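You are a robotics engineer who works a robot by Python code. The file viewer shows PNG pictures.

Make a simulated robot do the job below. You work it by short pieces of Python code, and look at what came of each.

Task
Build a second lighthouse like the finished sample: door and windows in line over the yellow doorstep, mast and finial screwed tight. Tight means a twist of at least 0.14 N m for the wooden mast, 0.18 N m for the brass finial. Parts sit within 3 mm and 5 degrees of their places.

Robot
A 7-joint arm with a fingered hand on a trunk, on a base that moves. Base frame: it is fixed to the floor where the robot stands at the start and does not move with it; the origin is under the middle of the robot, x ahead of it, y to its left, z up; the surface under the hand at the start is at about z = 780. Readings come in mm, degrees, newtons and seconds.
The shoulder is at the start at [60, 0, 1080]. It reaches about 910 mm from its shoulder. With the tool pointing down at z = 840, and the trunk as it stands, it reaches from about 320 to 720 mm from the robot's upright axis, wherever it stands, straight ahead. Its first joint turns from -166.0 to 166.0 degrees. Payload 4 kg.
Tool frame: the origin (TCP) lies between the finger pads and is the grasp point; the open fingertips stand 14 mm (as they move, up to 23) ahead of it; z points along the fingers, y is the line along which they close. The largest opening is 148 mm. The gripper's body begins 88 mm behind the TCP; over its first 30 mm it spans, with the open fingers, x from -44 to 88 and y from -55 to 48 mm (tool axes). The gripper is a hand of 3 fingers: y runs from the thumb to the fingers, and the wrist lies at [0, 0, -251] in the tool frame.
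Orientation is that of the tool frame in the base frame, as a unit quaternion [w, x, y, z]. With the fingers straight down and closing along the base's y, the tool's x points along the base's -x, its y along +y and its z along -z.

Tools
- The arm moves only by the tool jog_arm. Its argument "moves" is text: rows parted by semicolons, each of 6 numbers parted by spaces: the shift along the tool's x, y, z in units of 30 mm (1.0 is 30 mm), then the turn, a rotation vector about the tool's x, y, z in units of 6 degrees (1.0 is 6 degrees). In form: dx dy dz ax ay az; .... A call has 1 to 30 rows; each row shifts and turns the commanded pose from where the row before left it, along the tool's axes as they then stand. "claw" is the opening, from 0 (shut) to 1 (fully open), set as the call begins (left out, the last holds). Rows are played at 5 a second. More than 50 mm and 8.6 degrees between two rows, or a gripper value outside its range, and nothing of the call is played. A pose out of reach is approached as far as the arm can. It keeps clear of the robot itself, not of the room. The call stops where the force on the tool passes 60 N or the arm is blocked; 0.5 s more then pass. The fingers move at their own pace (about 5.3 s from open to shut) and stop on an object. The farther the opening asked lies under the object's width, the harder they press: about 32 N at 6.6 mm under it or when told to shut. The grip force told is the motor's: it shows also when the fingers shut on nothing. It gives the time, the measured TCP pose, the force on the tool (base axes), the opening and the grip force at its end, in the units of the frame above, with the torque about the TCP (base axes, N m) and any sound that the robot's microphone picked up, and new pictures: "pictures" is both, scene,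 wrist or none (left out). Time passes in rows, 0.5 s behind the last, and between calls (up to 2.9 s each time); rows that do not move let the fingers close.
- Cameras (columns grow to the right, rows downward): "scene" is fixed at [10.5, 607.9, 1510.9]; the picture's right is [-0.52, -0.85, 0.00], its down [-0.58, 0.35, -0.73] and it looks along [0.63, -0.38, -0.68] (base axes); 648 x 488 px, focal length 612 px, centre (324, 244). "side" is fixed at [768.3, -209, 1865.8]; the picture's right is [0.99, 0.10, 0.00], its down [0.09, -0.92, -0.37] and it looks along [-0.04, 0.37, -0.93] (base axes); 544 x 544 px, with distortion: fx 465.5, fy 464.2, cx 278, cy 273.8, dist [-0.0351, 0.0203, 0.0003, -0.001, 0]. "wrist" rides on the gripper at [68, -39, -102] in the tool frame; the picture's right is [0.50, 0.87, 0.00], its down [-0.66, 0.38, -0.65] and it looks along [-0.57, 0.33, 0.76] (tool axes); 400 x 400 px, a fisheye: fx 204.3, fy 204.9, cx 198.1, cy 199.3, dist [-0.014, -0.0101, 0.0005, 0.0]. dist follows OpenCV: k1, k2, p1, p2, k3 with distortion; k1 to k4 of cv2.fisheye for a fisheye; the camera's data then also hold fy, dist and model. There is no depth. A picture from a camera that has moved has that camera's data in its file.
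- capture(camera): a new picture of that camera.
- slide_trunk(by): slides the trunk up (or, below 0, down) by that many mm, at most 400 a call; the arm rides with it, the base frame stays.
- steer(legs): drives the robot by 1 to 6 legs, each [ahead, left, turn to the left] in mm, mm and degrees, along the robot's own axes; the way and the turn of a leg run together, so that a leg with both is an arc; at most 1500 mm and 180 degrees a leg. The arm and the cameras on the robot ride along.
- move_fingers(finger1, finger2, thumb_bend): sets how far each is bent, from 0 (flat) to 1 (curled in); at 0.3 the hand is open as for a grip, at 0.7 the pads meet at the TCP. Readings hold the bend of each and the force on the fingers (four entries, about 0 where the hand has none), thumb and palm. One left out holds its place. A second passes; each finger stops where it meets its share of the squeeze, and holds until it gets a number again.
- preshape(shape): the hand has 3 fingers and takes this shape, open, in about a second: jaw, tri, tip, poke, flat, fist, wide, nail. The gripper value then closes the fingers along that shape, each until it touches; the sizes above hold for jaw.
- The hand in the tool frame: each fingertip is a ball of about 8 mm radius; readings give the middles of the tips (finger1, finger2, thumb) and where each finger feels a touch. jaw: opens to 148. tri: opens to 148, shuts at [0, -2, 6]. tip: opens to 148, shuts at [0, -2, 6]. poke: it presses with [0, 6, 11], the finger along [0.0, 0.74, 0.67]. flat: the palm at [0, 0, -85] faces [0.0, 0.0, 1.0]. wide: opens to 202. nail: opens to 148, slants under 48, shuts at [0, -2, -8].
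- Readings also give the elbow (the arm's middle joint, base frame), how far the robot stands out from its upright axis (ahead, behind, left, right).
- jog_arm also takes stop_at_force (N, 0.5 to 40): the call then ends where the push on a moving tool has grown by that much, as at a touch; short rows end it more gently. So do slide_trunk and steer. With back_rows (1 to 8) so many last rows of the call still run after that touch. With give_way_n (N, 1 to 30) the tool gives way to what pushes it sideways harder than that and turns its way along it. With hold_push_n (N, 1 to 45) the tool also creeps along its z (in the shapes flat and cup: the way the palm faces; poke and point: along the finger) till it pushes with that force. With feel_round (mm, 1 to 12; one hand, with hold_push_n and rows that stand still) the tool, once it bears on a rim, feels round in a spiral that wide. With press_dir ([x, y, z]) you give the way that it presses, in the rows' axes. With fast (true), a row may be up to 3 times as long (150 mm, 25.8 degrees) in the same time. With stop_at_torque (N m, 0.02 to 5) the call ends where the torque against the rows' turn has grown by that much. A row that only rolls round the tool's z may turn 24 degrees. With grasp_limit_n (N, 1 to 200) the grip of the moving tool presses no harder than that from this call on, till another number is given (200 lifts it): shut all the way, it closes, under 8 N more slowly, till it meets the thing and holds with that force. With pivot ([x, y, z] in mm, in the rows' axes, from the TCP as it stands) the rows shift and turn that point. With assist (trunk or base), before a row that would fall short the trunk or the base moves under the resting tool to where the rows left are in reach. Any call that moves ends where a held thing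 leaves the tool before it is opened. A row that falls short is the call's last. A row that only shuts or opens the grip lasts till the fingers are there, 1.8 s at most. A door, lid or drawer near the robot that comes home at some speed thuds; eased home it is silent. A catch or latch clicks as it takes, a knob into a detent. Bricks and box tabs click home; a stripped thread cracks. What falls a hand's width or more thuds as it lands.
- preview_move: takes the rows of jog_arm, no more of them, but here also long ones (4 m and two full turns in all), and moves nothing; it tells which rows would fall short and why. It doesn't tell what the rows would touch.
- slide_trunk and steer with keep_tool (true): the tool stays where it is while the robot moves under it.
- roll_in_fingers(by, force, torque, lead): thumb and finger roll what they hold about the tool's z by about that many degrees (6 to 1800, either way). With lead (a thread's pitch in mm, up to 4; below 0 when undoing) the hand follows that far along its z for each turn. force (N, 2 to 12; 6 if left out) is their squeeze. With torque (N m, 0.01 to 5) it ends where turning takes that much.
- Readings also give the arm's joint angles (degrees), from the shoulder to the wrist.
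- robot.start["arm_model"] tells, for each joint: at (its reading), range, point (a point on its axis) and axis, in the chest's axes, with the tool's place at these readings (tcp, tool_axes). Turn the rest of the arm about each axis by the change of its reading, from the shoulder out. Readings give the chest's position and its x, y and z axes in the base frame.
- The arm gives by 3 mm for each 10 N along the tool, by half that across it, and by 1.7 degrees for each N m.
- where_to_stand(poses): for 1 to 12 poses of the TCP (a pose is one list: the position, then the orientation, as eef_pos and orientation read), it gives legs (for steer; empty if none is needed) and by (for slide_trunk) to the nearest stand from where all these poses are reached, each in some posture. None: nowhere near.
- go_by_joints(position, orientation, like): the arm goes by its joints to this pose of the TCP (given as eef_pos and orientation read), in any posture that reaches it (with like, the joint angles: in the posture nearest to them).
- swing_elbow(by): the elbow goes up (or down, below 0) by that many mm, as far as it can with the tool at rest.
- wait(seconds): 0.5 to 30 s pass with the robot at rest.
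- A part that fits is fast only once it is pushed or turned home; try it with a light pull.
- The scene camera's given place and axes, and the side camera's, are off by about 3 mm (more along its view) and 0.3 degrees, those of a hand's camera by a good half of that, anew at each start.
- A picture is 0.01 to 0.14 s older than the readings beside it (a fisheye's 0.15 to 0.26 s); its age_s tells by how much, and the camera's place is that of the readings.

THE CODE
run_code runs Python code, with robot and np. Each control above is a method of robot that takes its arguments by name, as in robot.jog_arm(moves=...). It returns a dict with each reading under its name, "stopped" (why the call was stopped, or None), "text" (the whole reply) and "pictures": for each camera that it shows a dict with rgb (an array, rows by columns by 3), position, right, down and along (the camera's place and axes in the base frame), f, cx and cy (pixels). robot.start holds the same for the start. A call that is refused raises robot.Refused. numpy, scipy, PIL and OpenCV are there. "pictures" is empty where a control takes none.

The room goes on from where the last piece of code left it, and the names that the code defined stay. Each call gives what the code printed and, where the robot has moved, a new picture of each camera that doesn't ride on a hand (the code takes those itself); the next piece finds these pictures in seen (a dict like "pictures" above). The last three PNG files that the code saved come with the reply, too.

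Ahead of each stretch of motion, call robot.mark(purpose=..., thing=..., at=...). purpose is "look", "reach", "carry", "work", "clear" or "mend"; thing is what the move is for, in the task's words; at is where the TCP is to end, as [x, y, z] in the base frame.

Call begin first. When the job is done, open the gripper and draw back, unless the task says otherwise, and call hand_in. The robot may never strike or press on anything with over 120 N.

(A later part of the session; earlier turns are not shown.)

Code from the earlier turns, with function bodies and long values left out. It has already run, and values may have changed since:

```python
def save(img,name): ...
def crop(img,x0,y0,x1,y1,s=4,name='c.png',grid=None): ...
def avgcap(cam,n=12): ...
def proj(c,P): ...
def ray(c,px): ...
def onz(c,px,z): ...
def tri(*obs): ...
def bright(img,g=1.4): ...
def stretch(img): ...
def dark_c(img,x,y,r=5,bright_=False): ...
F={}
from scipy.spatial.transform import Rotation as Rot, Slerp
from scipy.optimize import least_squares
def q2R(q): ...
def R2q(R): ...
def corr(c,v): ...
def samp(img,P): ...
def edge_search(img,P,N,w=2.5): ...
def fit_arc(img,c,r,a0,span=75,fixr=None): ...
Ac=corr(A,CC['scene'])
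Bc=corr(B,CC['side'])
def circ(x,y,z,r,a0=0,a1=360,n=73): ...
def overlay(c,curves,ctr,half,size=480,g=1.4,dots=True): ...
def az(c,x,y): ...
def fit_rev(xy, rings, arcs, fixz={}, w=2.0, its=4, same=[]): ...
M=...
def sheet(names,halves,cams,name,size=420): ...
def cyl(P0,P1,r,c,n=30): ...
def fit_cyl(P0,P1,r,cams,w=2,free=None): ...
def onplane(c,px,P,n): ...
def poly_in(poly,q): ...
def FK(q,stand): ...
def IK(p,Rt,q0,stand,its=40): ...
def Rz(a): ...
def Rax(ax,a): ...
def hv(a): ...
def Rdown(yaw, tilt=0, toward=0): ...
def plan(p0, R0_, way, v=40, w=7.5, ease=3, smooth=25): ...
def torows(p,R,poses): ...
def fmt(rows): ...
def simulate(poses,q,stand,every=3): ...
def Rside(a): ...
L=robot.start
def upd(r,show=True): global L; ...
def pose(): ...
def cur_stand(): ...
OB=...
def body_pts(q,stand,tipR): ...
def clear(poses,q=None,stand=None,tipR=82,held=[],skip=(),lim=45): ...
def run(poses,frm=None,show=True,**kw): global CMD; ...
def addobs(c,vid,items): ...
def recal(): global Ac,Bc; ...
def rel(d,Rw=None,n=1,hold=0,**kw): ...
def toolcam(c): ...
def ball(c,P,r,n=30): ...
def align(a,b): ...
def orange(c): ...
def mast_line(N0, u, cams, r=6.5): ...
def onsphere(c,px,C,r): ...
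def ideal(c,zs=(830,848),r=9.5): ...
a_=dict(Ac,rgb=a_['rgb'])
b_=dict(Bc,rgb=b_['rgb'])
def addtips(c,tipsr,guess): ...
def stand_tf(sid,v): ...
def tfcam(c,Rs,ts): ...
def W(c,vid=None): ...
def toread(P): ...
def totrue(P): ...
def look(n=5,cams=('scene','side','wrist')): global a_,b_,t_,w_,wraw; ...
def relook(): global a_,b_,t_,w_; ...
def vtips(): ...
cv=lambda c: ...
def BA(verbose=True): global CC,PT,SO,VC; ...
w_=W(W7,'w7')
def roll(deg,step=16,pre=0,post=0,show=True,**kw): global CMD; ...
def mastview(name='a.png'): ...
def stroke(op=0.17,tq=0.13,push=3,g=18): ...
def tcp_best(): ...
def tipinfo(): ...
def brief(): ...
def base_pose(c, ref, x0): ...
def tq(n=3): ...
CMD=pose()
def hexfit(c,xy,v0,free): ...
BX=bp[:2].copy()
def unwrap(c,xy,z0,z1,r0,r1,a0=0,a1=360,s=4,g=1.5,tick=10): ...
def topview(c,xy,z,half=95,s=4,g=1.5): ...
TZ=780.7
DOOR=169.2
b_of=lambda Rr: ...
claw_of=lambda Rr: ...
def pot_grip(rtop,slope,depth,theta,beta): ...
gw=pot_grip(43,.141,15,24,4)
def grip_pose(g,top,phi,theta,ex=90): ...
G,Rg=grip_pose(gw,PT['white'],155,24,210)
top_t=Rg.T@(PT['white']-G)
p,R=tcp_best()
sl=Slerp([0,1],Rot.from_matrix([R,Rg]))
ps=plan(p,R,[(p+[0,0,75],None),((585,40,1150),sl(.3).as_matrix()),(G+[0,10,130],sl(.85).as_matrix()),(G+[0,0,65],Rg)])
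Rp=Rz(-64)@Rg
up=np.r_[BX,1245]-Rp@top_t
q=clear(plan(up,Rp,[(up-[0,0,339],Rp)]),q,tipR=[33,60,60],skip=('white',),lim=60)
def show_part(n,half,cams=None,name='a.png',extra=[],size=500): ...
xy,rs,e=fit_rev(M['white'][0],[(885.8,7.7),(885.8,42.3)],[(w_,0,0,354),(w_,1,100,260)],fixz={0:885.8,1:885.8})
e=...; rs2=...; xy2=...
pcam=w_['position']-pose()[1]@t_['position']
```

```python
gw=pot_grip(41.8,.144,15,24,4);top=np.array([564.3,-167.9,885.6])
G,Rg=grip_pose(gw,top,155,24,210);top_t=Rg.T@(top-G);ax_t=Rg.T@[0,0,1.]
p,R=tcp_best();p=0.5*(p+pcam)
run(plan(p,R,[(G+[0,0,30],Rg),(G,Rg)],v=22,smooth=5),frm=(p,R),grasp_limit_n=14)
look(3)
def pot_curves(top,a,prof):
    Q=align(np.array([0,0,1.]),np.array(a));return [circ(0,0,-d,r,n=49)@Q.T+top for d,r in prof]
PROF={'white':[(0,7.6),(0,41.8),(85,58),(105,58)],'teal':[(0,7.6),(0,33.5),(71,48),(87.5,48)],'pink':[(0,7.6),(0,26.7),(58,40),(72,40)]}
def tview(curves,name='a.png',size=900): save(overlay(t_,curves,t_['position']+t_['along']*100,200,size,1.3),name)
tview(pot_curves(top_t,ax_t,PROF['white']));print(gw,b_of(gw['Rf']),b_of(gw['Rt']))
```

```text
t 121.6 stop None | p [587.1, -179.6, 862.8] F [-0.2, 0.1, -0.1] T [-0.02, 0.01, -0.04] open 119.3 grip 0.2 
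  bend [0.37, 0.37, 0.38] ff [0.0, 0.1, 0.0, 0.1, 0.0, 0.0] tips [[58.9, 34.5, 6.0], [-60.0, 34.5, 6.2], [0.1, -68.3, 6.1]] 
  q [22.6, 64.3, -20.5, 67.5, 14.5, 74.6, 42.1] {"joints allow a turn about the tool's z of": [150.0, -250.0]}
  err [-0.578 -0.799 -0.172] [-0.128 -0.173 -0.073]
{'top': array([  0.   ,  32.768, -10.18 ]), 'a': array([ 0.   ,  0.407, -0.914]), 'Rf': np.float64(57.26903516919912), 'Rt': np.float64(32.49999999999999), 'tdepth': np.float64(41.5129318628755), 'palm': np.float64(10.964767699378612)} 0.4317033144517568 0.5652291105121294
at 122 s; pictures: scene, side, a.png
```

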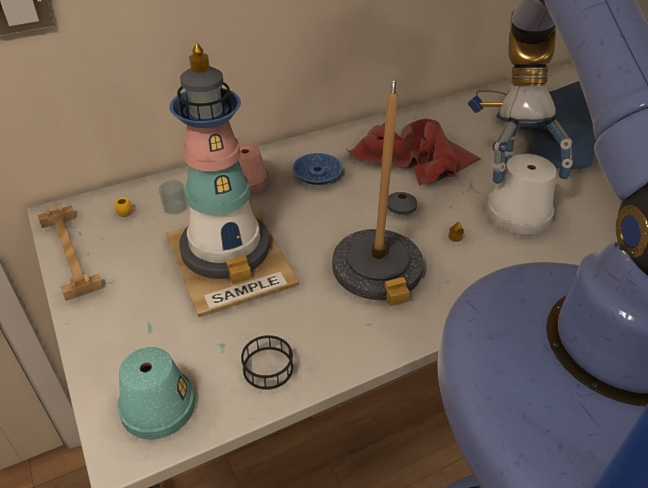

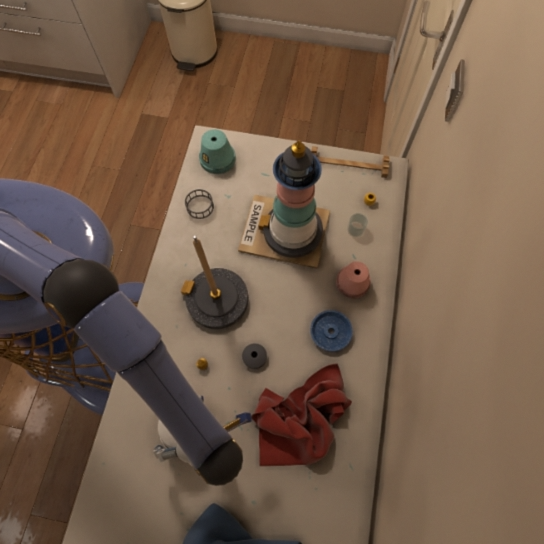

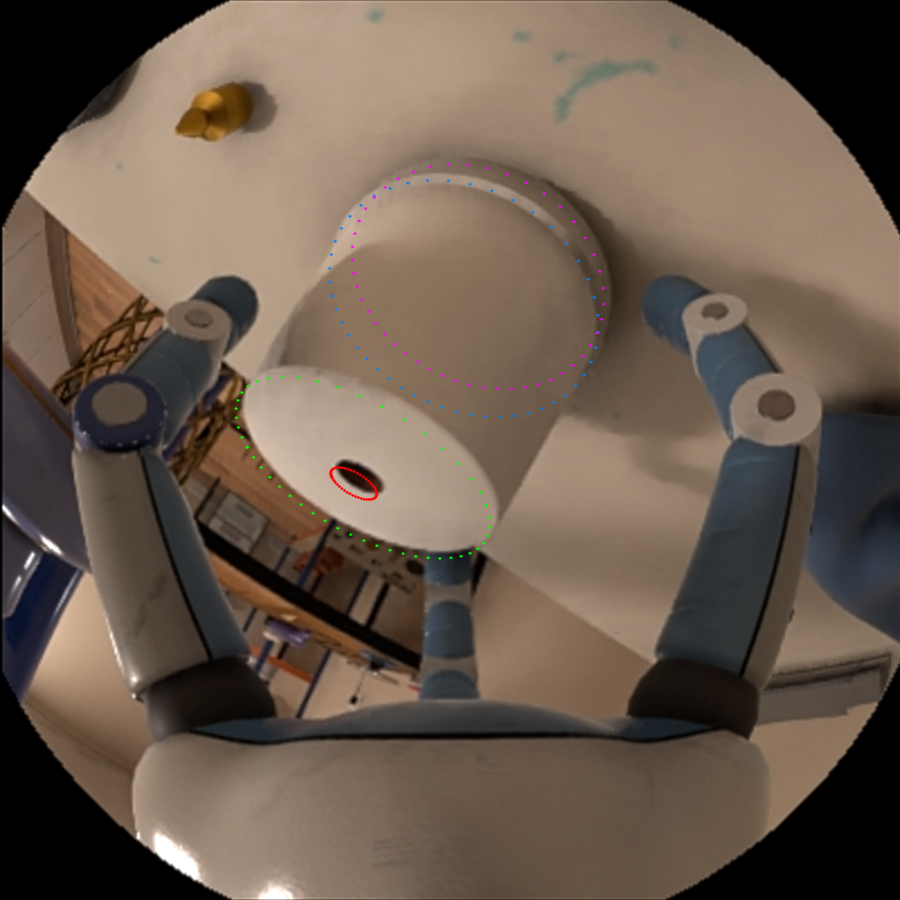

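```python
def fit_pose(top,a,rings,arcs,free_r=(),tilt=False,w=3,its=4,prior=0.02):
    # rings: [(depth,r)], arcs: (cam,ring,a0,a1), angles from the direction toward that camera
    top=np.array(top,float);a=np.array(a,float);Q0=align(np.array([0,0,1.]),a);rings=np.array(rings,float)
    v=np.zeros(5+len(free_r))
    def get(v):
        rs=rings.copy()
        for k,i in enumerate(free_r): rs[i,1]+=v[5+k]
        return top+v[:3],Q0@Rot.from_rotvec(np.radians([v[3],v[4],0])*tilt).as_matrix(),rs
    def pts(v,i,a0,a1,n):
        t,Q,rs=get(v);return circ(0,0,-rs[i,0],rs[i,1],a0,a1,n)@Q.T+t
    for it in range(its):
        D=[]
        for c,i,a0,a1 in arcs:
            d=Q0.T@(c['position']-top);b=np.degrees(np.arctan2(d[1],d[0]));n=int((a1-a0)/6)+2
            P=proj(c,pts(v,i,b+a0,b+a1,n));T=proj(c,pts(v,i,b+a0+.1,b+a1+.1,n))-P
            N=np.stack([T[:,1],-T[:,0]],1);N/=np.linalg.norm(N,axis=1)[:,None]
            ww=w if c.get('model')=='fisheye' else min(w,2)
            E,g=edge_search(c['rgb'],P,N,ww if it<2 else 1.3);D.append((c,i,b+a0,b+a1,n,N,E,g>4))
        res=lambda v:np.concatenate([(((proj(c,pts(v,i,a0,a1,n))-E)*N).sum(1))[ok] for c,i,a0,a1,n,N,E,ok in D]+[v*prior])
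        s=least_squares(res,v,loss='soft_l1',f_scale=.2);v=s.x
    t,Q,rs=get(v);return t,Q[:,2],rs,np.sqrt(np.mean(s.fun**2))
hp=dark_c(t_['rgb'],159.5,211,14);print(hp,onplane(t_,hp,top_t,ax_t)-top_t,Rg@(onplane(t_,hp,top_t,ax_t)-top_t))
print(tri((w_,hp),(Ac,F['white'][0]),(Bc,F['white'][1])))
t,a,rs,e=fit_pose(top+[1,1,-2],[0,0,1],PROF['white'],[(w_,0,0,354),(w_,1,0,354),(a_,0,0,354),(a_,1,120,240),(Bc,0,0,354),(Bc,1,-60,60),(Bc,1,120,240),(w_,3,-40,40)],free_r=(0,1,3));print(t,rs,e)
print(w_['position']-Rg@t_['position'],G)
```

```text
[158.356 211.406] [ 5.942 -0.093 -2.27 ] [6.349 0.407 0.   ]
(array([ 565.042, -166.606,  884.806]), [array([-0.55,  1.06]), array([0.07, 0.4 ]), array([0.4 , 0.07])])
[ 564.484 -166.81   883.838] [[  0.      7.561]
 [  0.     41.893]
 [ 85.     58.   ]
 [105.     59.983]] 0.44353115116027153
[ 587.027 -177.222  863.769] [ 587.678 -178.801  862.972]
at 122 s; pictures: none, as the robot has not moved
```

```python
upd(robot.move_fingers(finger1=0.545,finger2=0.457,thumb_bend=0.457));print(L['text'][-200:])
look(3);top_t=top_t-2.2*ax_t;tview(pot_curves(top_t,ax_t,PROF['white']))
```

```text
t 122.9 stop None | p [587.1, -179.3, 863.2] F [0.2, 1.7, 0.1] T [-0.01, -0.04, -0.02] open 67.0 grip 6.9 
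  bend [0.53, 0.42, 0.45] ff [0.6, 5.7, 0.1, 0.1, 7.0, 0.0] tips [[34.8, 20.8, 6.5], [-50.5, 30.4, 5.8], [1.1, -55.4, 5.6]] 
  q [22.6, 64.2, -20.5, 67.7, 14.5, 74.4, 42.1] {'mean force': [-0.38, 0.35, -0.04], 'touch': [[28.6, 15.8, 10.9], [-47.4, 25.9, 7.0], [-3.4, -49.6, 6.7]]}
x, y, heading: [131.3, 106.2, -0.2]
stands out: [611.0, 329.0, 333.0, 383.0]
chest position: [132.0, 106.8, 1149.0]
chest axes: [[1.0, -0.0051, -0.0001], [0.0051, 1.0, -0.0001], [0.0001, 0.0001, 1.0]]
at 123 s; pictures: scene, side, a.png
```

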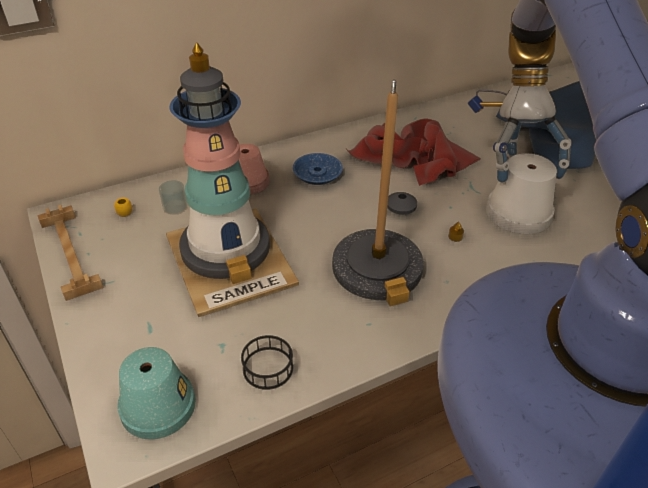

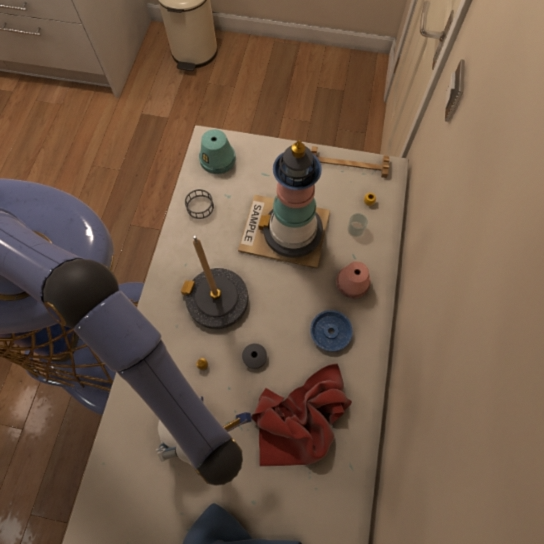

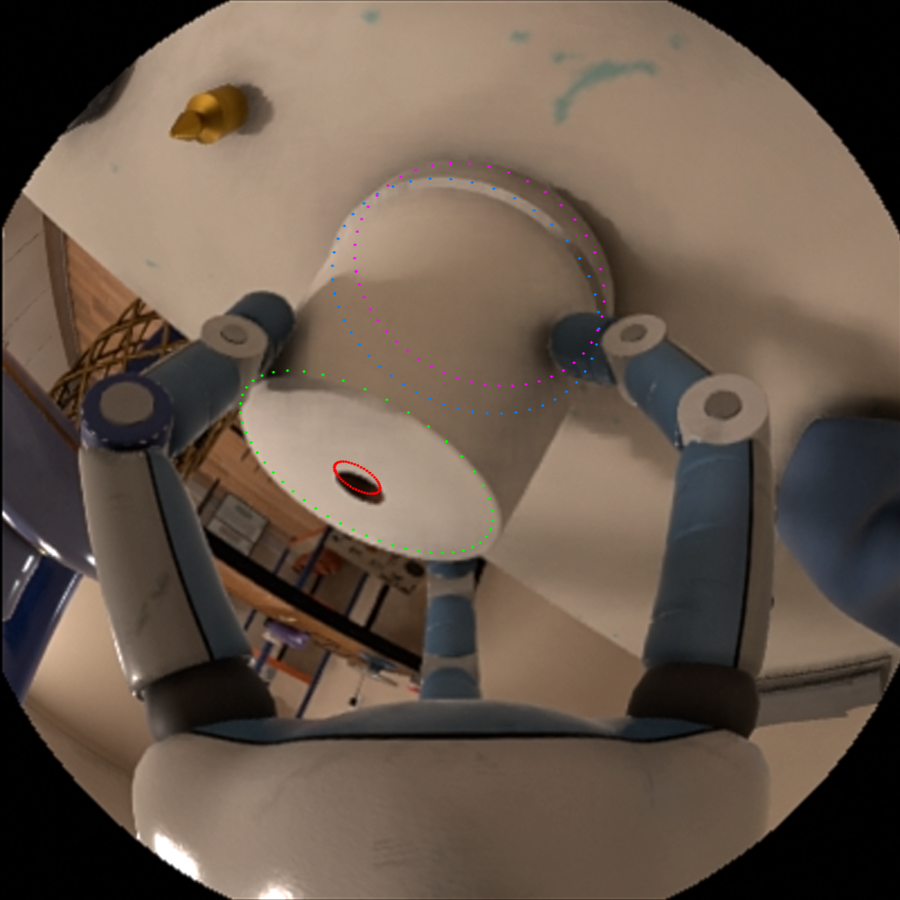

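```python
Rp=Rz(-64)@Rg
robot.mark(purpose='carry',thing='white pot with the door',at=(np.r_[BX,905]-Rp@top_t).tolist())
p,R=CMD
run([(p,R)]*3+plan(p,R,[(p+[0,0,25],R)],v=10,ease=2),frm=CMD)
look(4);tview(pot_curves(top_t,ax_t,PROF['white']))
p,R=tcp_best()
save(np.hstack([overlay(c,pot_curves(p+R@top_t,R@ax_t,PROF['white']),p-[20,-10,20],70,700) for c in(a_,)]),'b.png')
```

```text
t 124.9 stop stopped in row 8: the held thing left the tool; the commanded pose is now the measured one | p [587.5, -176.9, 888.1] F [0.0, 0.1, 0.0] T [0.01, -0.02, 0.01] open 64.3 grip 0.1 
  bend [0.54, 0.46, 0.46] ff [0.0, 0.0, 0.1, 0.1, 0.1, 0.1] tips [[33.5, 19.6, 6.4], [-44.8, 25.4, 5.8], [0.1, -53.9, 6.6]] 
  q [22.3, 61.5, -21.0, 68.3, 14.0, 76.4, 42.0] {"joints allow a turn about the tool's z of": [150.0, -250.0], 'stopped in row 8': 'the held thing left the tool; the commanded pose is now the measured one'}
time_s: 124.9
eef_pos: [587.5, -176.9, 888.1]
orientation: [-0.095, 0.978, 0.042, -0.182]
ft_force: [0.0, 0.1, 0.0]
torque: [0.01, -0.02, 0.01]
opening: 64.3
finger_force: 0.1
shape: fingers
bend: [0.54, 0.46, 0.46]
finger forces: [0.0, 0.0, 0.1, 0.1, 0.1, 0.1]
fingertips: [[33.5, 19.6, 6.4], [-44.8, 25.4, 5.8], [0.1, -53.9, 6.6]]
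joint angles: [22.3, 61.5, -21.0, 68.3, 14.0, 76.4, 42.0]
elbow: [475.3, -25.2, 1280.3]
joints allow a turn about the tool's z of: [150.0, -250.0]
trunk travel left (down, up): [-585.0, 5.0]
robot x, y, heading: [131.3, 106.2, -0.2]
stands out: [611.0, 329.0, 333.0, 384.0]
chest position: [132.0, 106.7, 1149.0]
chest axes: [[1.0, -0.0052, -0.0001], [0.0052, 1.0, 0.0], [0.0001, 0.0, 1.0]]
stopped in row 8: the held thing left the tool; the commanded pose is now the measured one
at 125 s; pictures: scene, side, a.png, b.png
```

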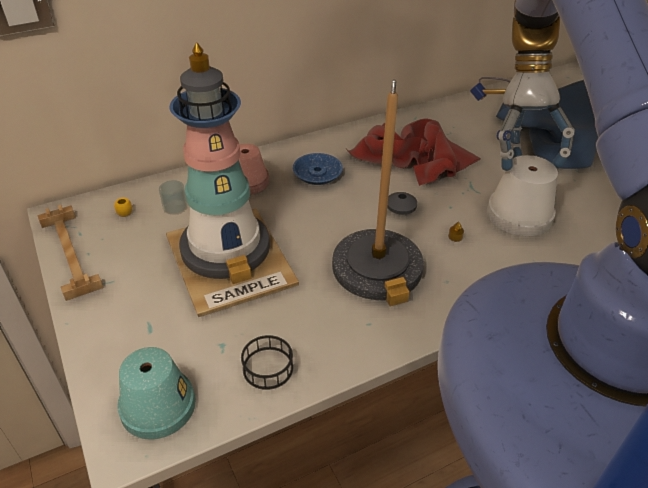

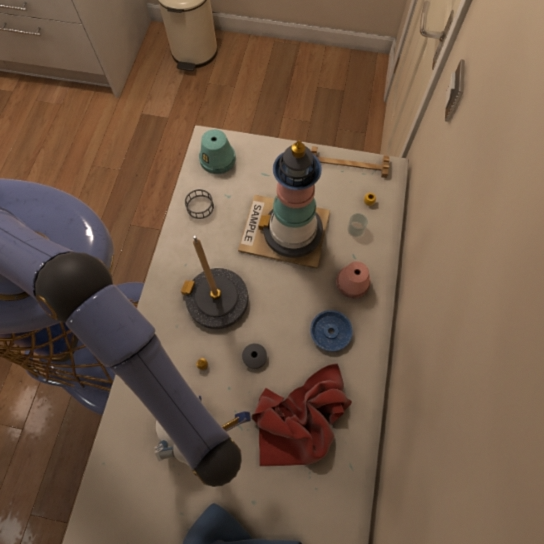

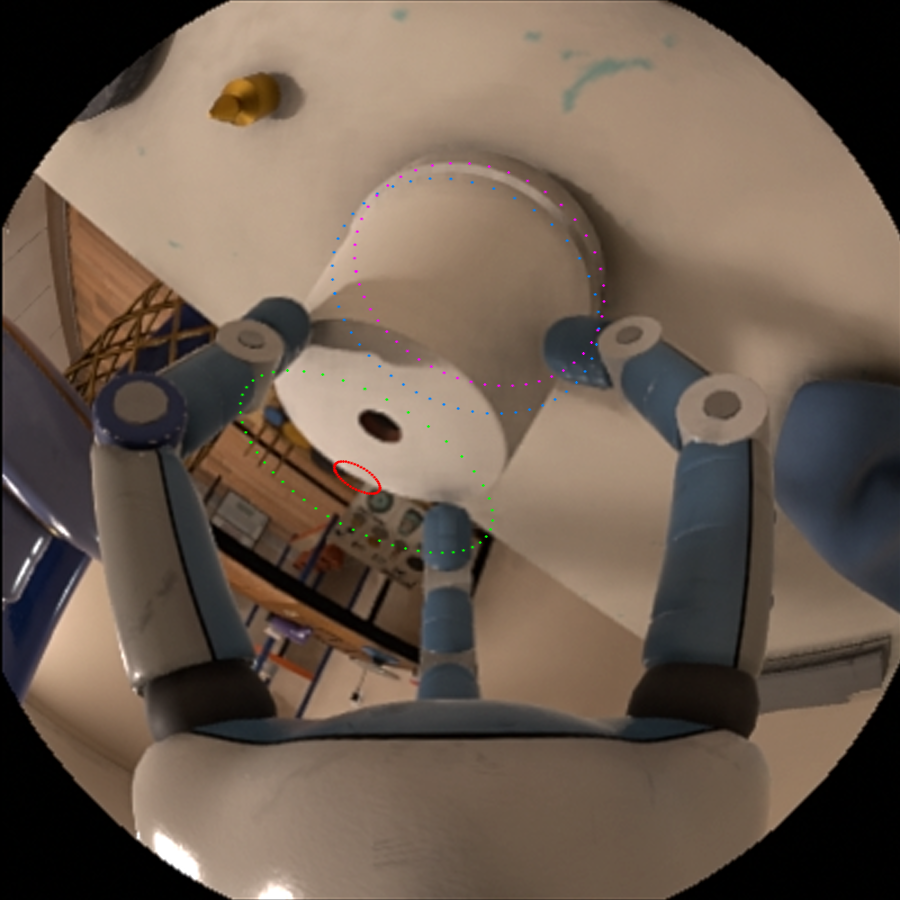

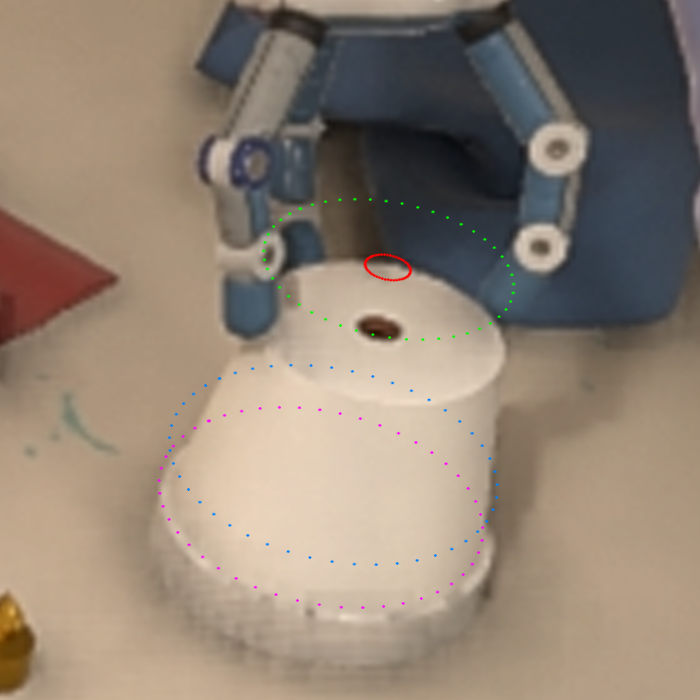

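```python
PROF['white']=[(0,7.6),(0,41.9),(85,59),(104,59.5)]
hp=dark_c(w_['rgb'],168.5,189,13);ha=dark_c(a_['rgb'],534,168,6);t0,e=tri((w_,hp),(a_,ha));print(t0,e)
t,a,rs,e=fit_pose(t0,[0,0,1],PROF['white'],[(w_,0,0,354),(w_,1,60,150),(w_,1,200,260),(a_,0,0,354),(a_,1,120,200),(w_,3,-40,40)]);print(t,a,e)
p,R=tcp_best();pcam=w_['position']-R@t_['position'];print(p,pcam)
save(np.hstack([overlay(c,pot_curves(t,a,PROF['white']),t-[0,0,45],h,700) for c,h in((a_,55),(w_,105))]),'b.png')
```

```text
[ 559.252 -165.465  885.936] [array([-0.12, -0.56]), array([ 0.22, -0.14])]
[ 558.871 -165.77   886.151] [0. 0. 1.] 0.362690388914607
[ 587.33  -177.338  888.249] [ 587.154 -177.876  888.441]
at 125 s; pictures: b.png
```

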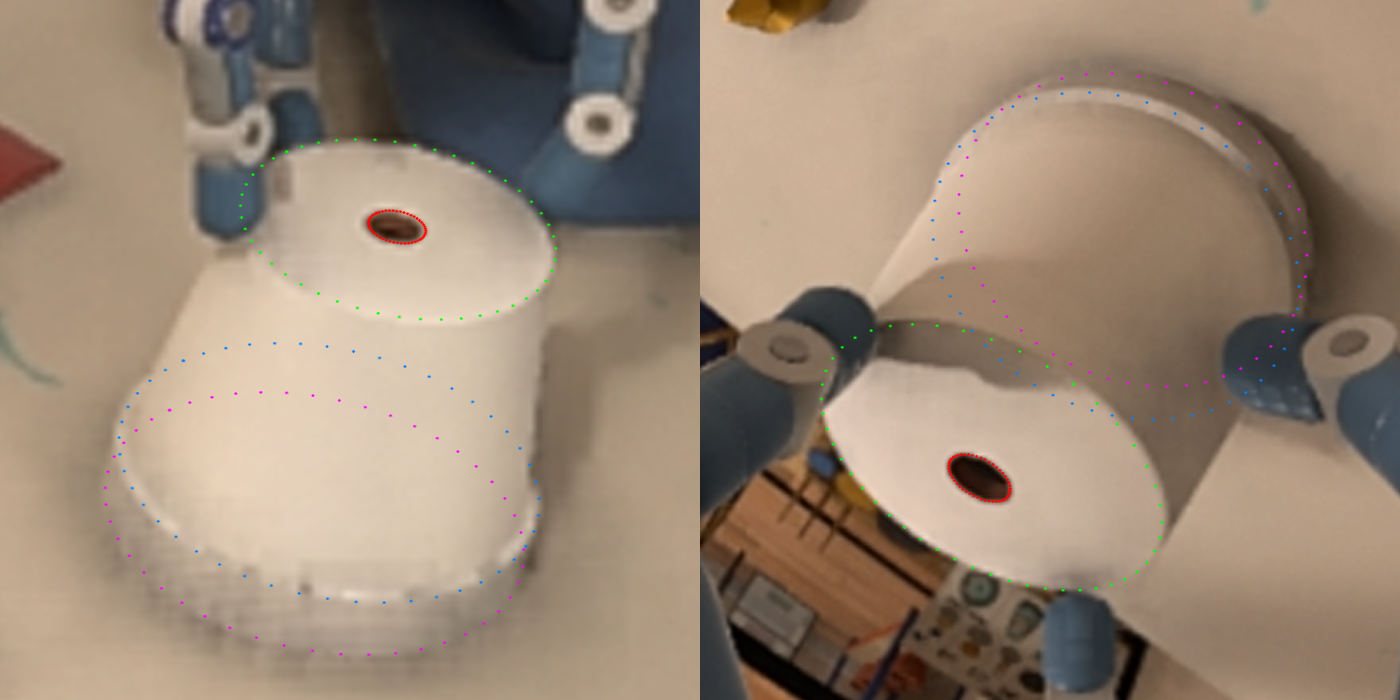

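```python
top=np.array([559.1,-165.6,885.6])
gw=pot_grip(41.9,.16,22,24,5);print(gw)
G,Rg=grip_pose(gw,top,155,24,210);top_t=Rg.T@(top-G);ax_t=Rg.T@[0,0,1.]
robot.mark(purpose='mend',thing='white pot with the door',at=G.tolist())
run([(p,R)]+plan(p,R,[(G+[0,0,28],Rg),(G,Rg)],v=14,smooth=3,ease=2),frm=(p,R),claw=0.8,grasp_limit_n=32)
look(3);tview(pot_curves(top_t,ax_t,PROF['white']),'a.png')
upd(robot.move_fingers(finger1=0.49,finger2=0.48,thumb_bend=0.48))
look(3);tview(pot_curves(top_t,ax_t,PROF['white']),'b.png')
```

```text
{'top': array([  0.   ,  35.47 , -16.995]), 'a': array([ 0.   ,  0.407, -0.914]), 'Rf': np.float64(58.86621275042751), 'Rt': np.float64(35.099999999999994), 'tdepth': np.float64(49.895262458764954), 'palm': np.float64(10.632538838727484)}
t 127.3 stop None | p [581.7, -177.7, 854.0] F [-0.9, 0.5, 0.2] T [0.02, -0.01, 0.0] open 116.1 grip 0.2 
  bend [0.38, 0.38, 0.39] ff [0.1, 0.0, 0.0, 0.1, 0.0, 0.1] tips [[57.5, 34.3, 6.1], [-58.4, 32.9, 6.0], [-0.4, -67.6, 6.2]] 
  q [22.8, 64.8, -20.3, 68.3, 14.5, 73.7, 41.9] {"joints allow a turn about the tool's z of": [150.0, -250.0]}
  err [-0.503 -1.327 -1.647] [ 0.092  0.194 -0.077]
t 128.6 stop None | p [581.7, -175.4, 857.0] F [0.7, 2.5, 3.9] T [0.23, 0.03, -0.01] open 63.5 grip 20.0 
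  bend [0.49, 0.38, 0.5] ff [0.0, 18.2, 0.1, 0.0, 21.6, 0.0] tips [[41.8, 23.2, 5.6], [-52.3, 41.9, 4.1], [0.2, -43.5, 5.2]] 
  q [22.9, 64.7, -20.3, 68.2, 14.5, 74.1, 41.8] {'mean force': [-0.28, 1.97, 2.24], 'touch': [None, [-50.4, 38.5, 5.0], [-2.4, -38.5, 5.4]]}
at 129 s; pictures: scene, side, a.png, b.png
```

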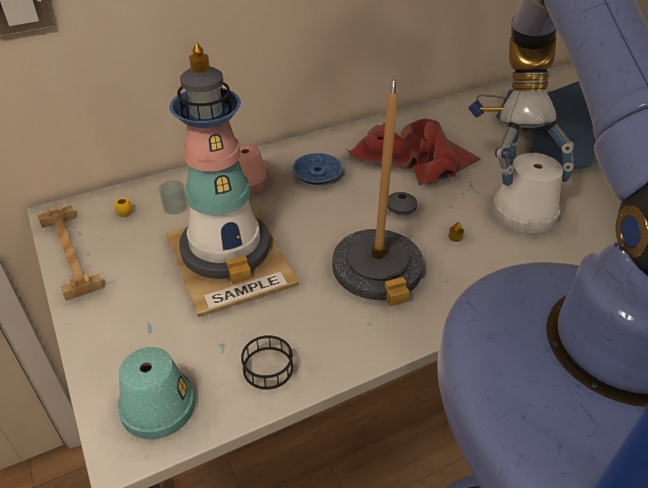

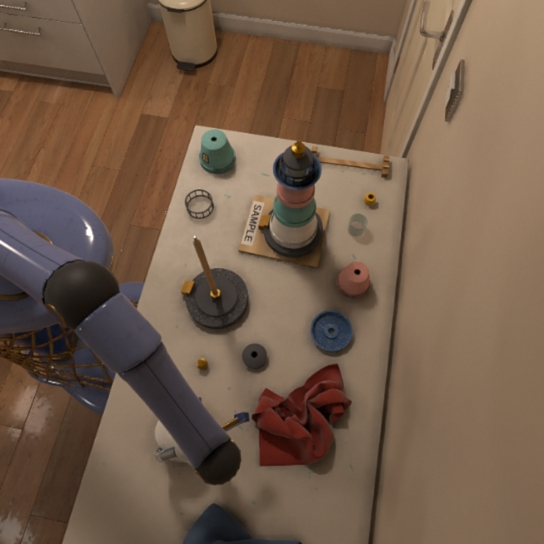

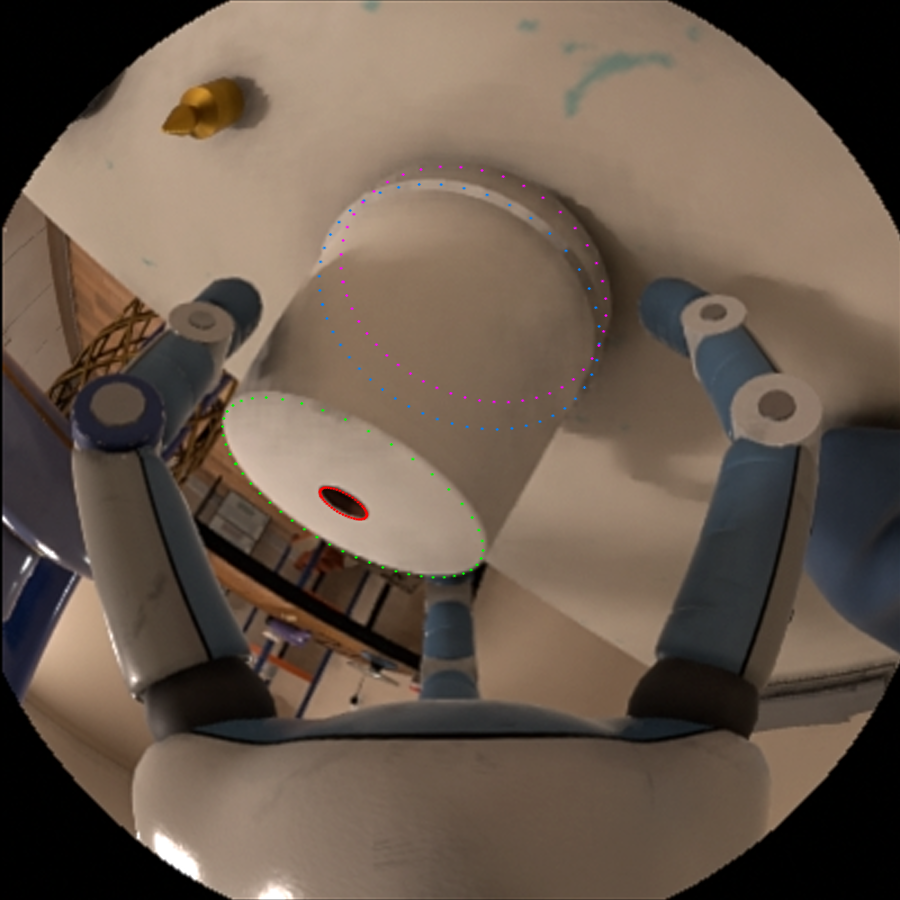

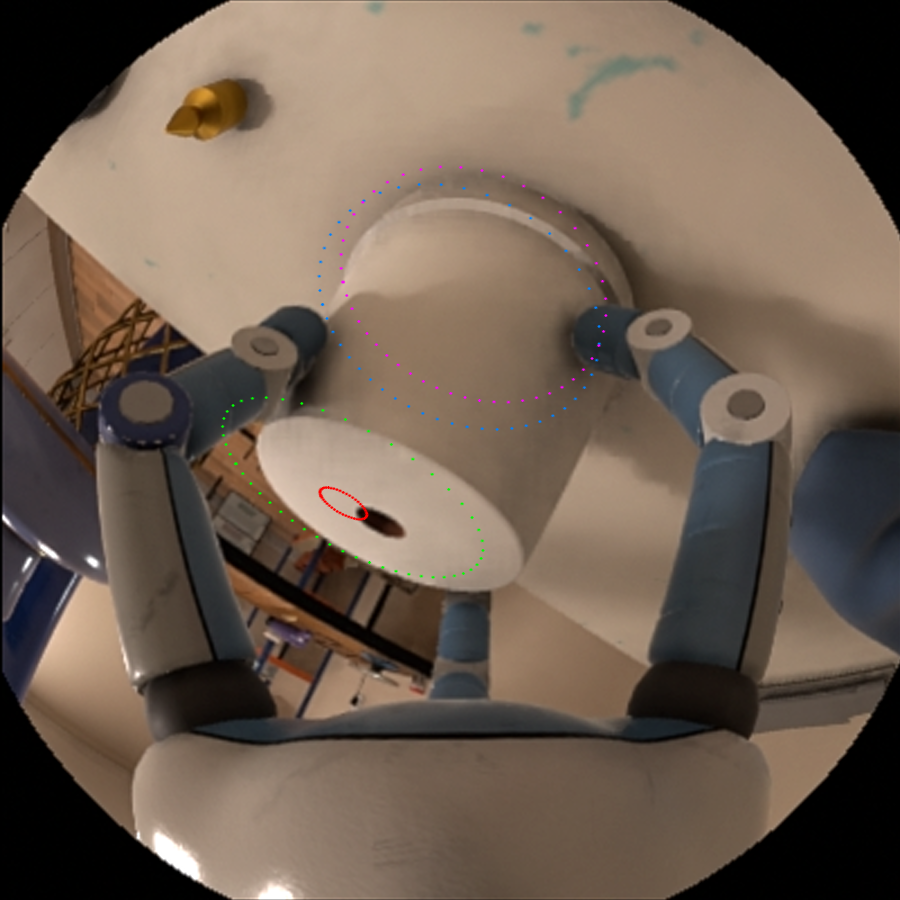

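```python
robot.mark(purpose='carry',thing='white pot with the door',at=(np.r_[BX,905]-Rp@top_t).tolist())
CMD=pose();p,R=CMD;tprev=t_
run(plan(p,R,[(p+[0,0,20],R)],v=10,ease=2)+[(p+[0,0,20],R)]*3,frm=CMD)
look(4);save(np.hstack([crop(bright(c['rgb'],1.3),80,50,320,300,3,None,20) for c in(tprev,t_)]),'a.png')
```

```text
t 130.2 stop None | p [582.2, -178.0, 875.7] F [-0.3, -0.6, -4.3] T [0.0, -0.09, -0.02] open 60.0 grip 18.7 
  bend [0.49, 0.37, 0.52] ff [0.0, 19.5, 0.1, 0.0, 19.4, 0.0] tips [[41.8, 23.2, 5.6], [-54.8, 43.5, 3.7], [-0.1, -39.5, 4.8]] 
  q [22.6, 62.4, -20.7, 69.2, 14.1, 75.0, 41.7] {'mean force': [0.02, -0.02, -3.49], 'touch': [None, [-51.9, 39.7, 4.6], [-2.1, -35.6, 6.5]], "joints allow a turn about the tool's z of": [150.0, -250.0]}
  err [ 0.5 -2.6 -1.3] [-0.321 -0.159  0.16 ]
at 130 s; pictures: scene, side, a.png
```

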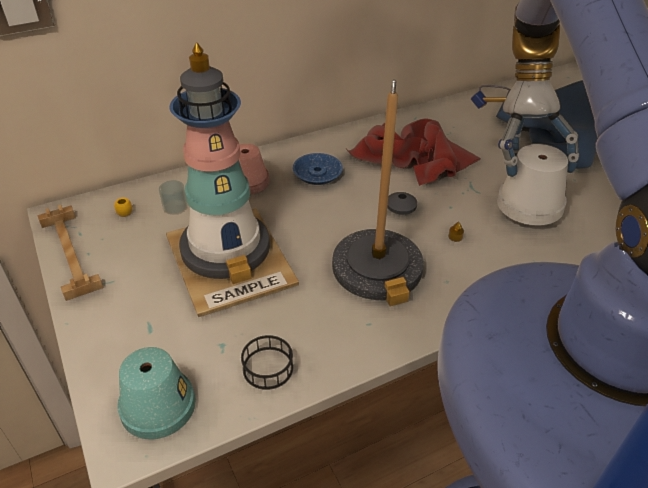

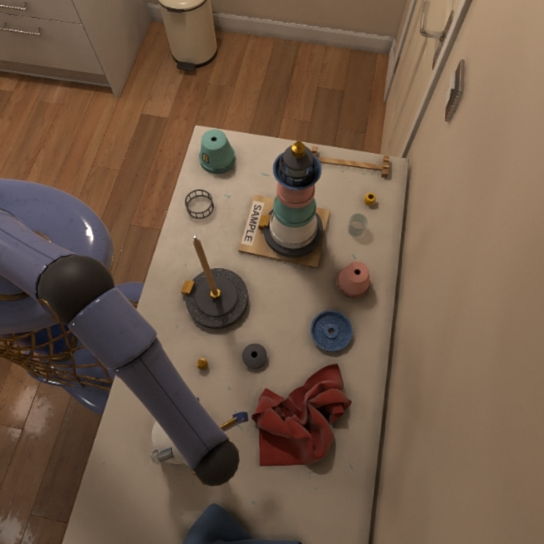

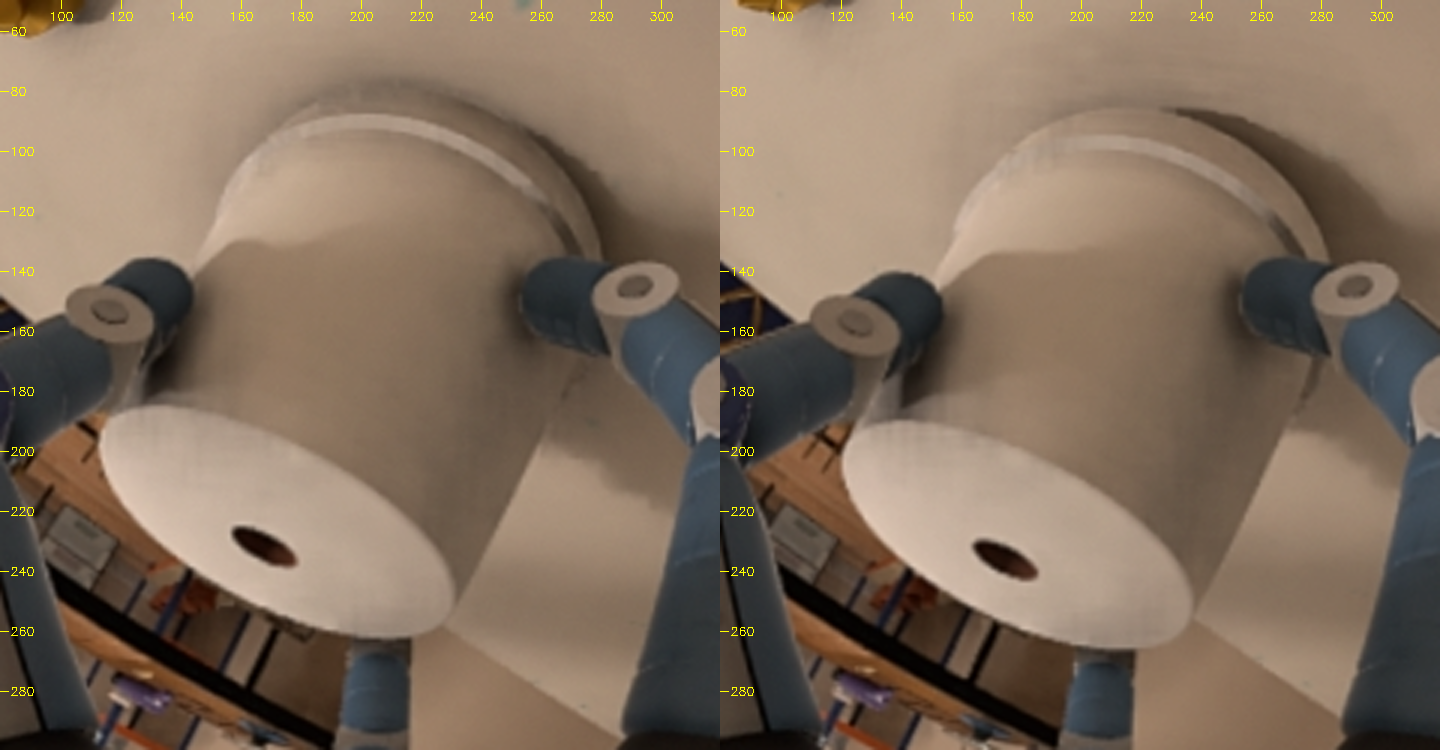

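```python
def inhand(n,hpx,arcs_w,a0=None,scene=True,w=4):
    p,R=tcp_best();hp=dark_c(t_['rgb'],*hpx,14)
    tt=onplane(t_,hp,top_t,ax_t);g=w_['position']+R@(tt-t_['position'])
    ha=dark_c(a_['rgb'],*proj(a_,g)[0],8);t0,e=tri((w_,hp),(a_,ha));print('hole',t0,e,hp,ha)
    return t0
p,R=tcp_best()
hp=dark_c(w_['rgb'],174.5,236,14);ha=dark_c(a_['rgb'],542,157,6);t0,e=tri((w_,hp),(a_,ha));print(t0,e)
ARC=lambda:[(w_,0,0,354),(w_,1,0,354),(a_,0,0,354),(a_,1,120,200),(w_,3,-35,35),(a_,3,-70,70)]
t,a,rs,e=fit_pose(t0,[0,0,1],PROF['white'],ARC(),tilt=True);print(t,a,e)
save(np.hstack([overlay(c,pot_curves(t,a,PROF['white']),t-[0,0,45],h,700) for c,h in((a_,55),(w_,115))]),'b.png')
upd(robot.wait(seconds=1));look(2,('wrist',));print(hp,dark_c(w_['rgb'],*hp,14))
```

```text
[ 559.636 -184.312  903.648] [array([-0.21, -1.08]), array([ 0.31, -0.32])]
[ 559.455 -184.444  903.779] [0.028 0.018 0.999] 0.569465876730924
t 131.2 stop None | p [582.3, -178.1, 875.6] F [0.1, 0.3, -3.8] T [0.02, -0.09, 0.02] open 60.0 grip 19.9 
  bend [0.49, 0.37, 0.52] ff [0.1, 19.4, 0.0, 0.0, 19.3, 0.0] tips [[41.8, 23.2, 5.6], [-54.8, 43.5, 3.7], [-0.1, -39.5, 4.8]] 
  q [22.6, 62.4, -20.7, 69.2, 14.1, 75.1, 41.7] {'mean force': [0.13, 0.02, -3.14], 'touch': [None, [-52.1, 40.5, 4.9], [-3.0, -36.5, 6.1]]}
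[174.478 236.154] [174.508 236.148]
at 131 s; pictures: scene, side, b.png
```

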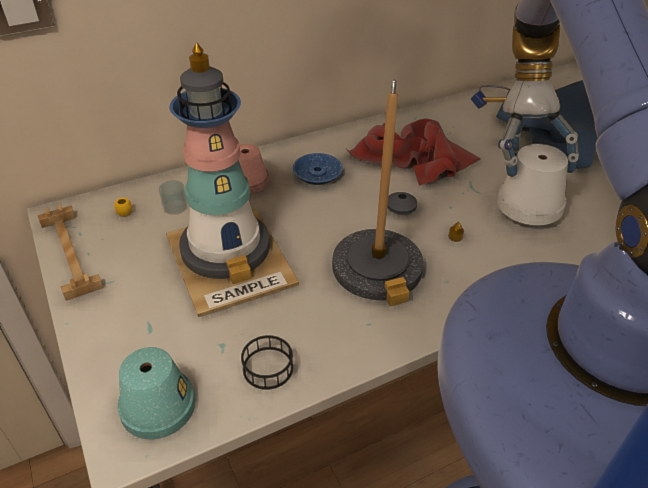

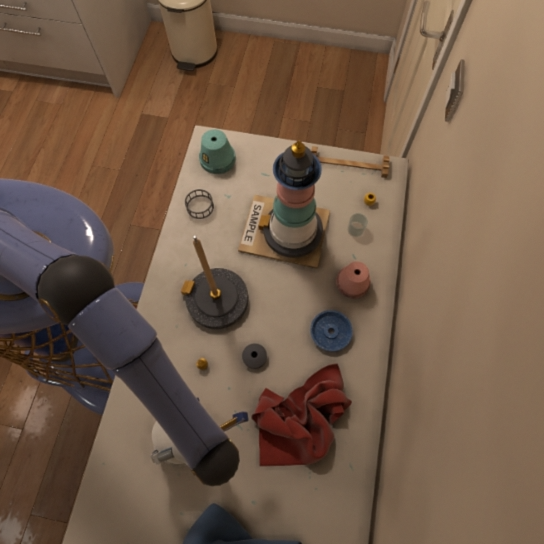

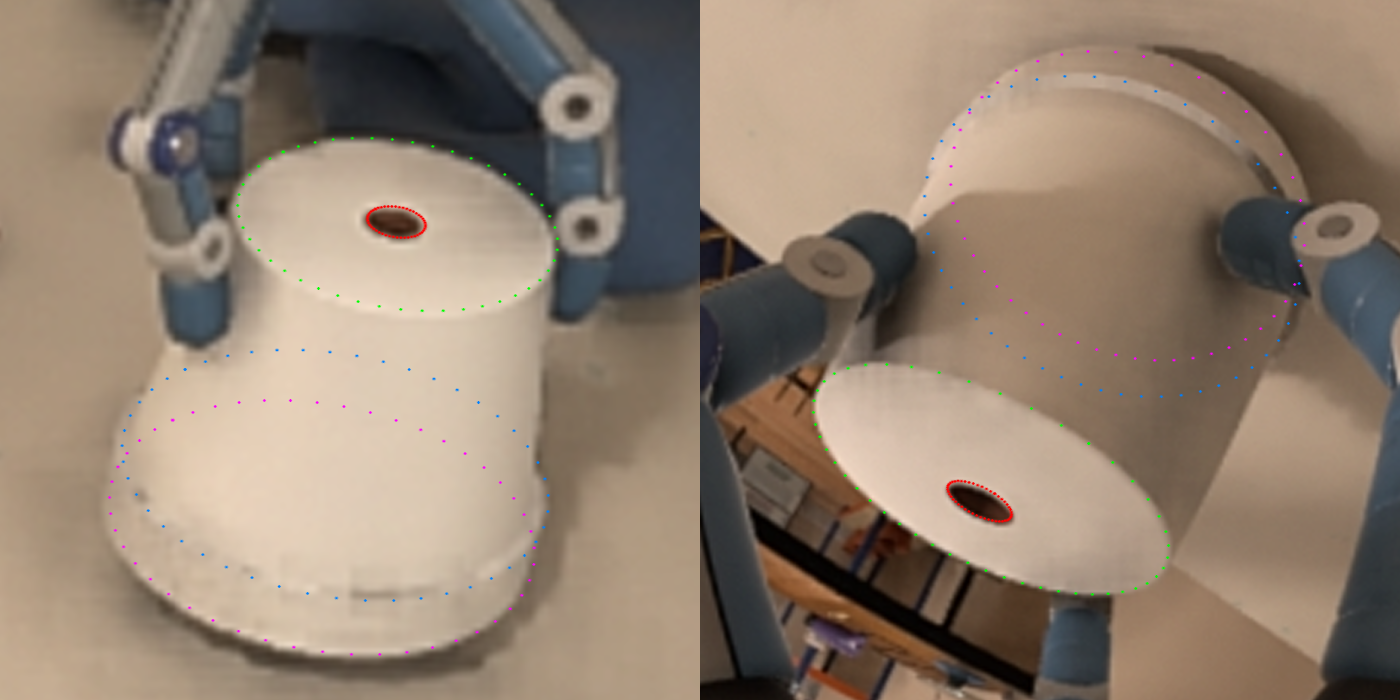

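```python
top_t=R.T@(t-p);ax_t=R.T@a;print(top_t,ax_t)
Rv=align(a,np.array([0,0,1.]))@R;Rp=Rz(-64)@Rv
MTOP=np.r_[BX+[-.3,-.1],1125.7]
at=lambda P,Rr:(np.array(P,float)-Rr@top_t,Rr)
ps=plan(p,R,[at(t+[0,0,70],Rv),at((572,-90,1190),Rz(-35)@Rv),at((580,20,1250),Rz(-58)@Rv),at((*BX,1250),Rp),at((*BX,1140),Rp)],v=30,w=6,ease=4)
held=[(top_t-ax_t*104+59*np.cross(ax_t,hv(k))/np.linalg.norm(np.cross(ax_t,hv(k))),2) for k in range(0,360,15)]
del OB['white']
clear(ps,tipR=[47,70,40],held=held);pv=robot.preview_move(moves=fmt(torows(p,R,ps)[:30]))['text'];print(pv)
```

```text
[-31.511  -0.615 -18.847] [-0.325 -0.221 -0.919]
rows 26 ikerr 0.0 qend [-11.  14. -26. 106.  31.  69. 121.] qmin [-12.  10. -31.  69.  14.  69.  41.] qmax [ 22.  62. -21. 106.  31. 102. 129.] {'table': (21, 'held', 0), 'mast': (19, 'held', 17)}
every row is in reach
fingertips at the last pose, as now bent (base frame): [[602.0, 83.0, 1088.0], [535.0, 148.0, 1117.0], [635.0, 145.0, 1117.0]]
at 131 s; pictures: scene, side
```

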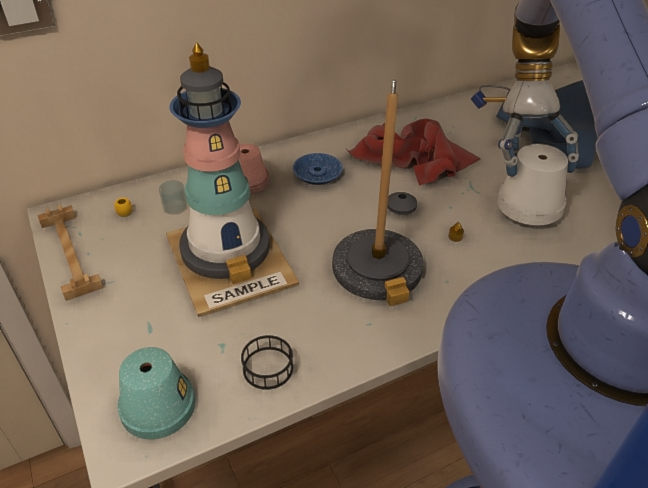

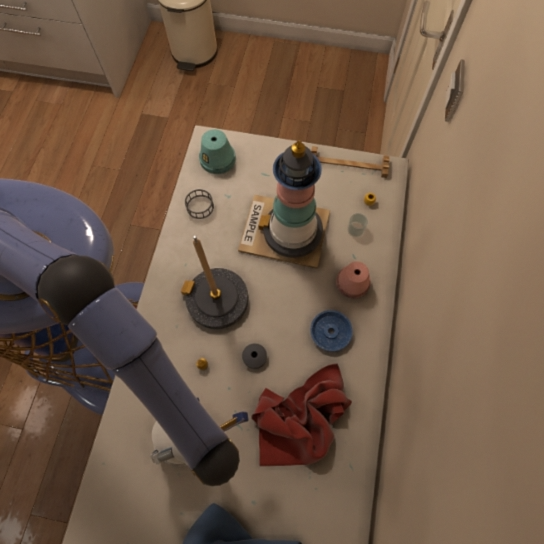

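```python
run(ps,frm=(p,R))
look()
p,R=tcp_best();g=p+R@top_t
hp=dark_c(w_['rgb'],*proj(t_,top_t)[0],14);ha=dark_c(a_['rgb'],*proj(a_,g)[0],9);t0,e=tri((w_,hp),(a_,ha));print(g,t0,e,hp)
t,a,rs,e=fit_pose(t0,[0,0,1],PROF['white'],ARC(),tilt=True);print(t,a,e)
save(np.hstack([overlay(c,pot_curves(t,a,PROF['white'])+[circ(*BX,t[2],2.5,n=13)],t-[0,0,35],h,520) for c,h in((a_,75),(b_,55),(w_,115))]),'b.png')
def unwrap2(c,t,a,d0,d1,r0,r1,a0=120,a1=230,s=6,g=1.3,line=None):
    Q=align(np.array([0,0,1.]),np.array(a,float));cc=tfcam(c,Q.T,-Q.T@t);im=unwrap(cc,(0,0),-d1,-d0,r1,r0,a0,a1,s,g)
    if line: x=int((line-a0)*s);im[30::3,x]=(255,0,0)
    return im
save(unwrap2(a_,t,a,0,85,42.3,55.5,line=DOOR),'a.png')
```

```text
t 137.0 stop None | p [600.8, 124.7, 1112.6] F [-0.8, 0.6, -2.5] T [-0.06, -0.06, 0.0] open 59.9 grip 19.6 
  bend [0.49, 0.37, 0.52] ff [0.0, 19.3, 0.0, 0.1, 19.3, 0.0] tips [[41.8, 23.2, 5.6], [-54.8, 43.5, 3.7], [-0.2, -38.2, 4.8]] 
  q [-9.6, 14.2, -24.0, 106.1, 30.4, 69.1, 121.4] {'touch': [None, [-53.2, 41.6, 5.0], [-1.5, -35.3, 5.8]], "joints allow a turn about the tool's z of": [50.0, -300.0]}
  err [-0.33   1.33   0.319] [-0.081  0.228  0.033]
[ 584.572  142.391 1140.002] [ 583.082  142.099 1139.931] [array([-0.04, -0.01]), array([0.02, 0.  ])] [175.371 236.663]
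[ 583.186  142.097 1139.972] [ 0.012 -0.     1.   ] 0.40313444912188606
at 137 s; pictures: scene, side, b.png, a.png
```

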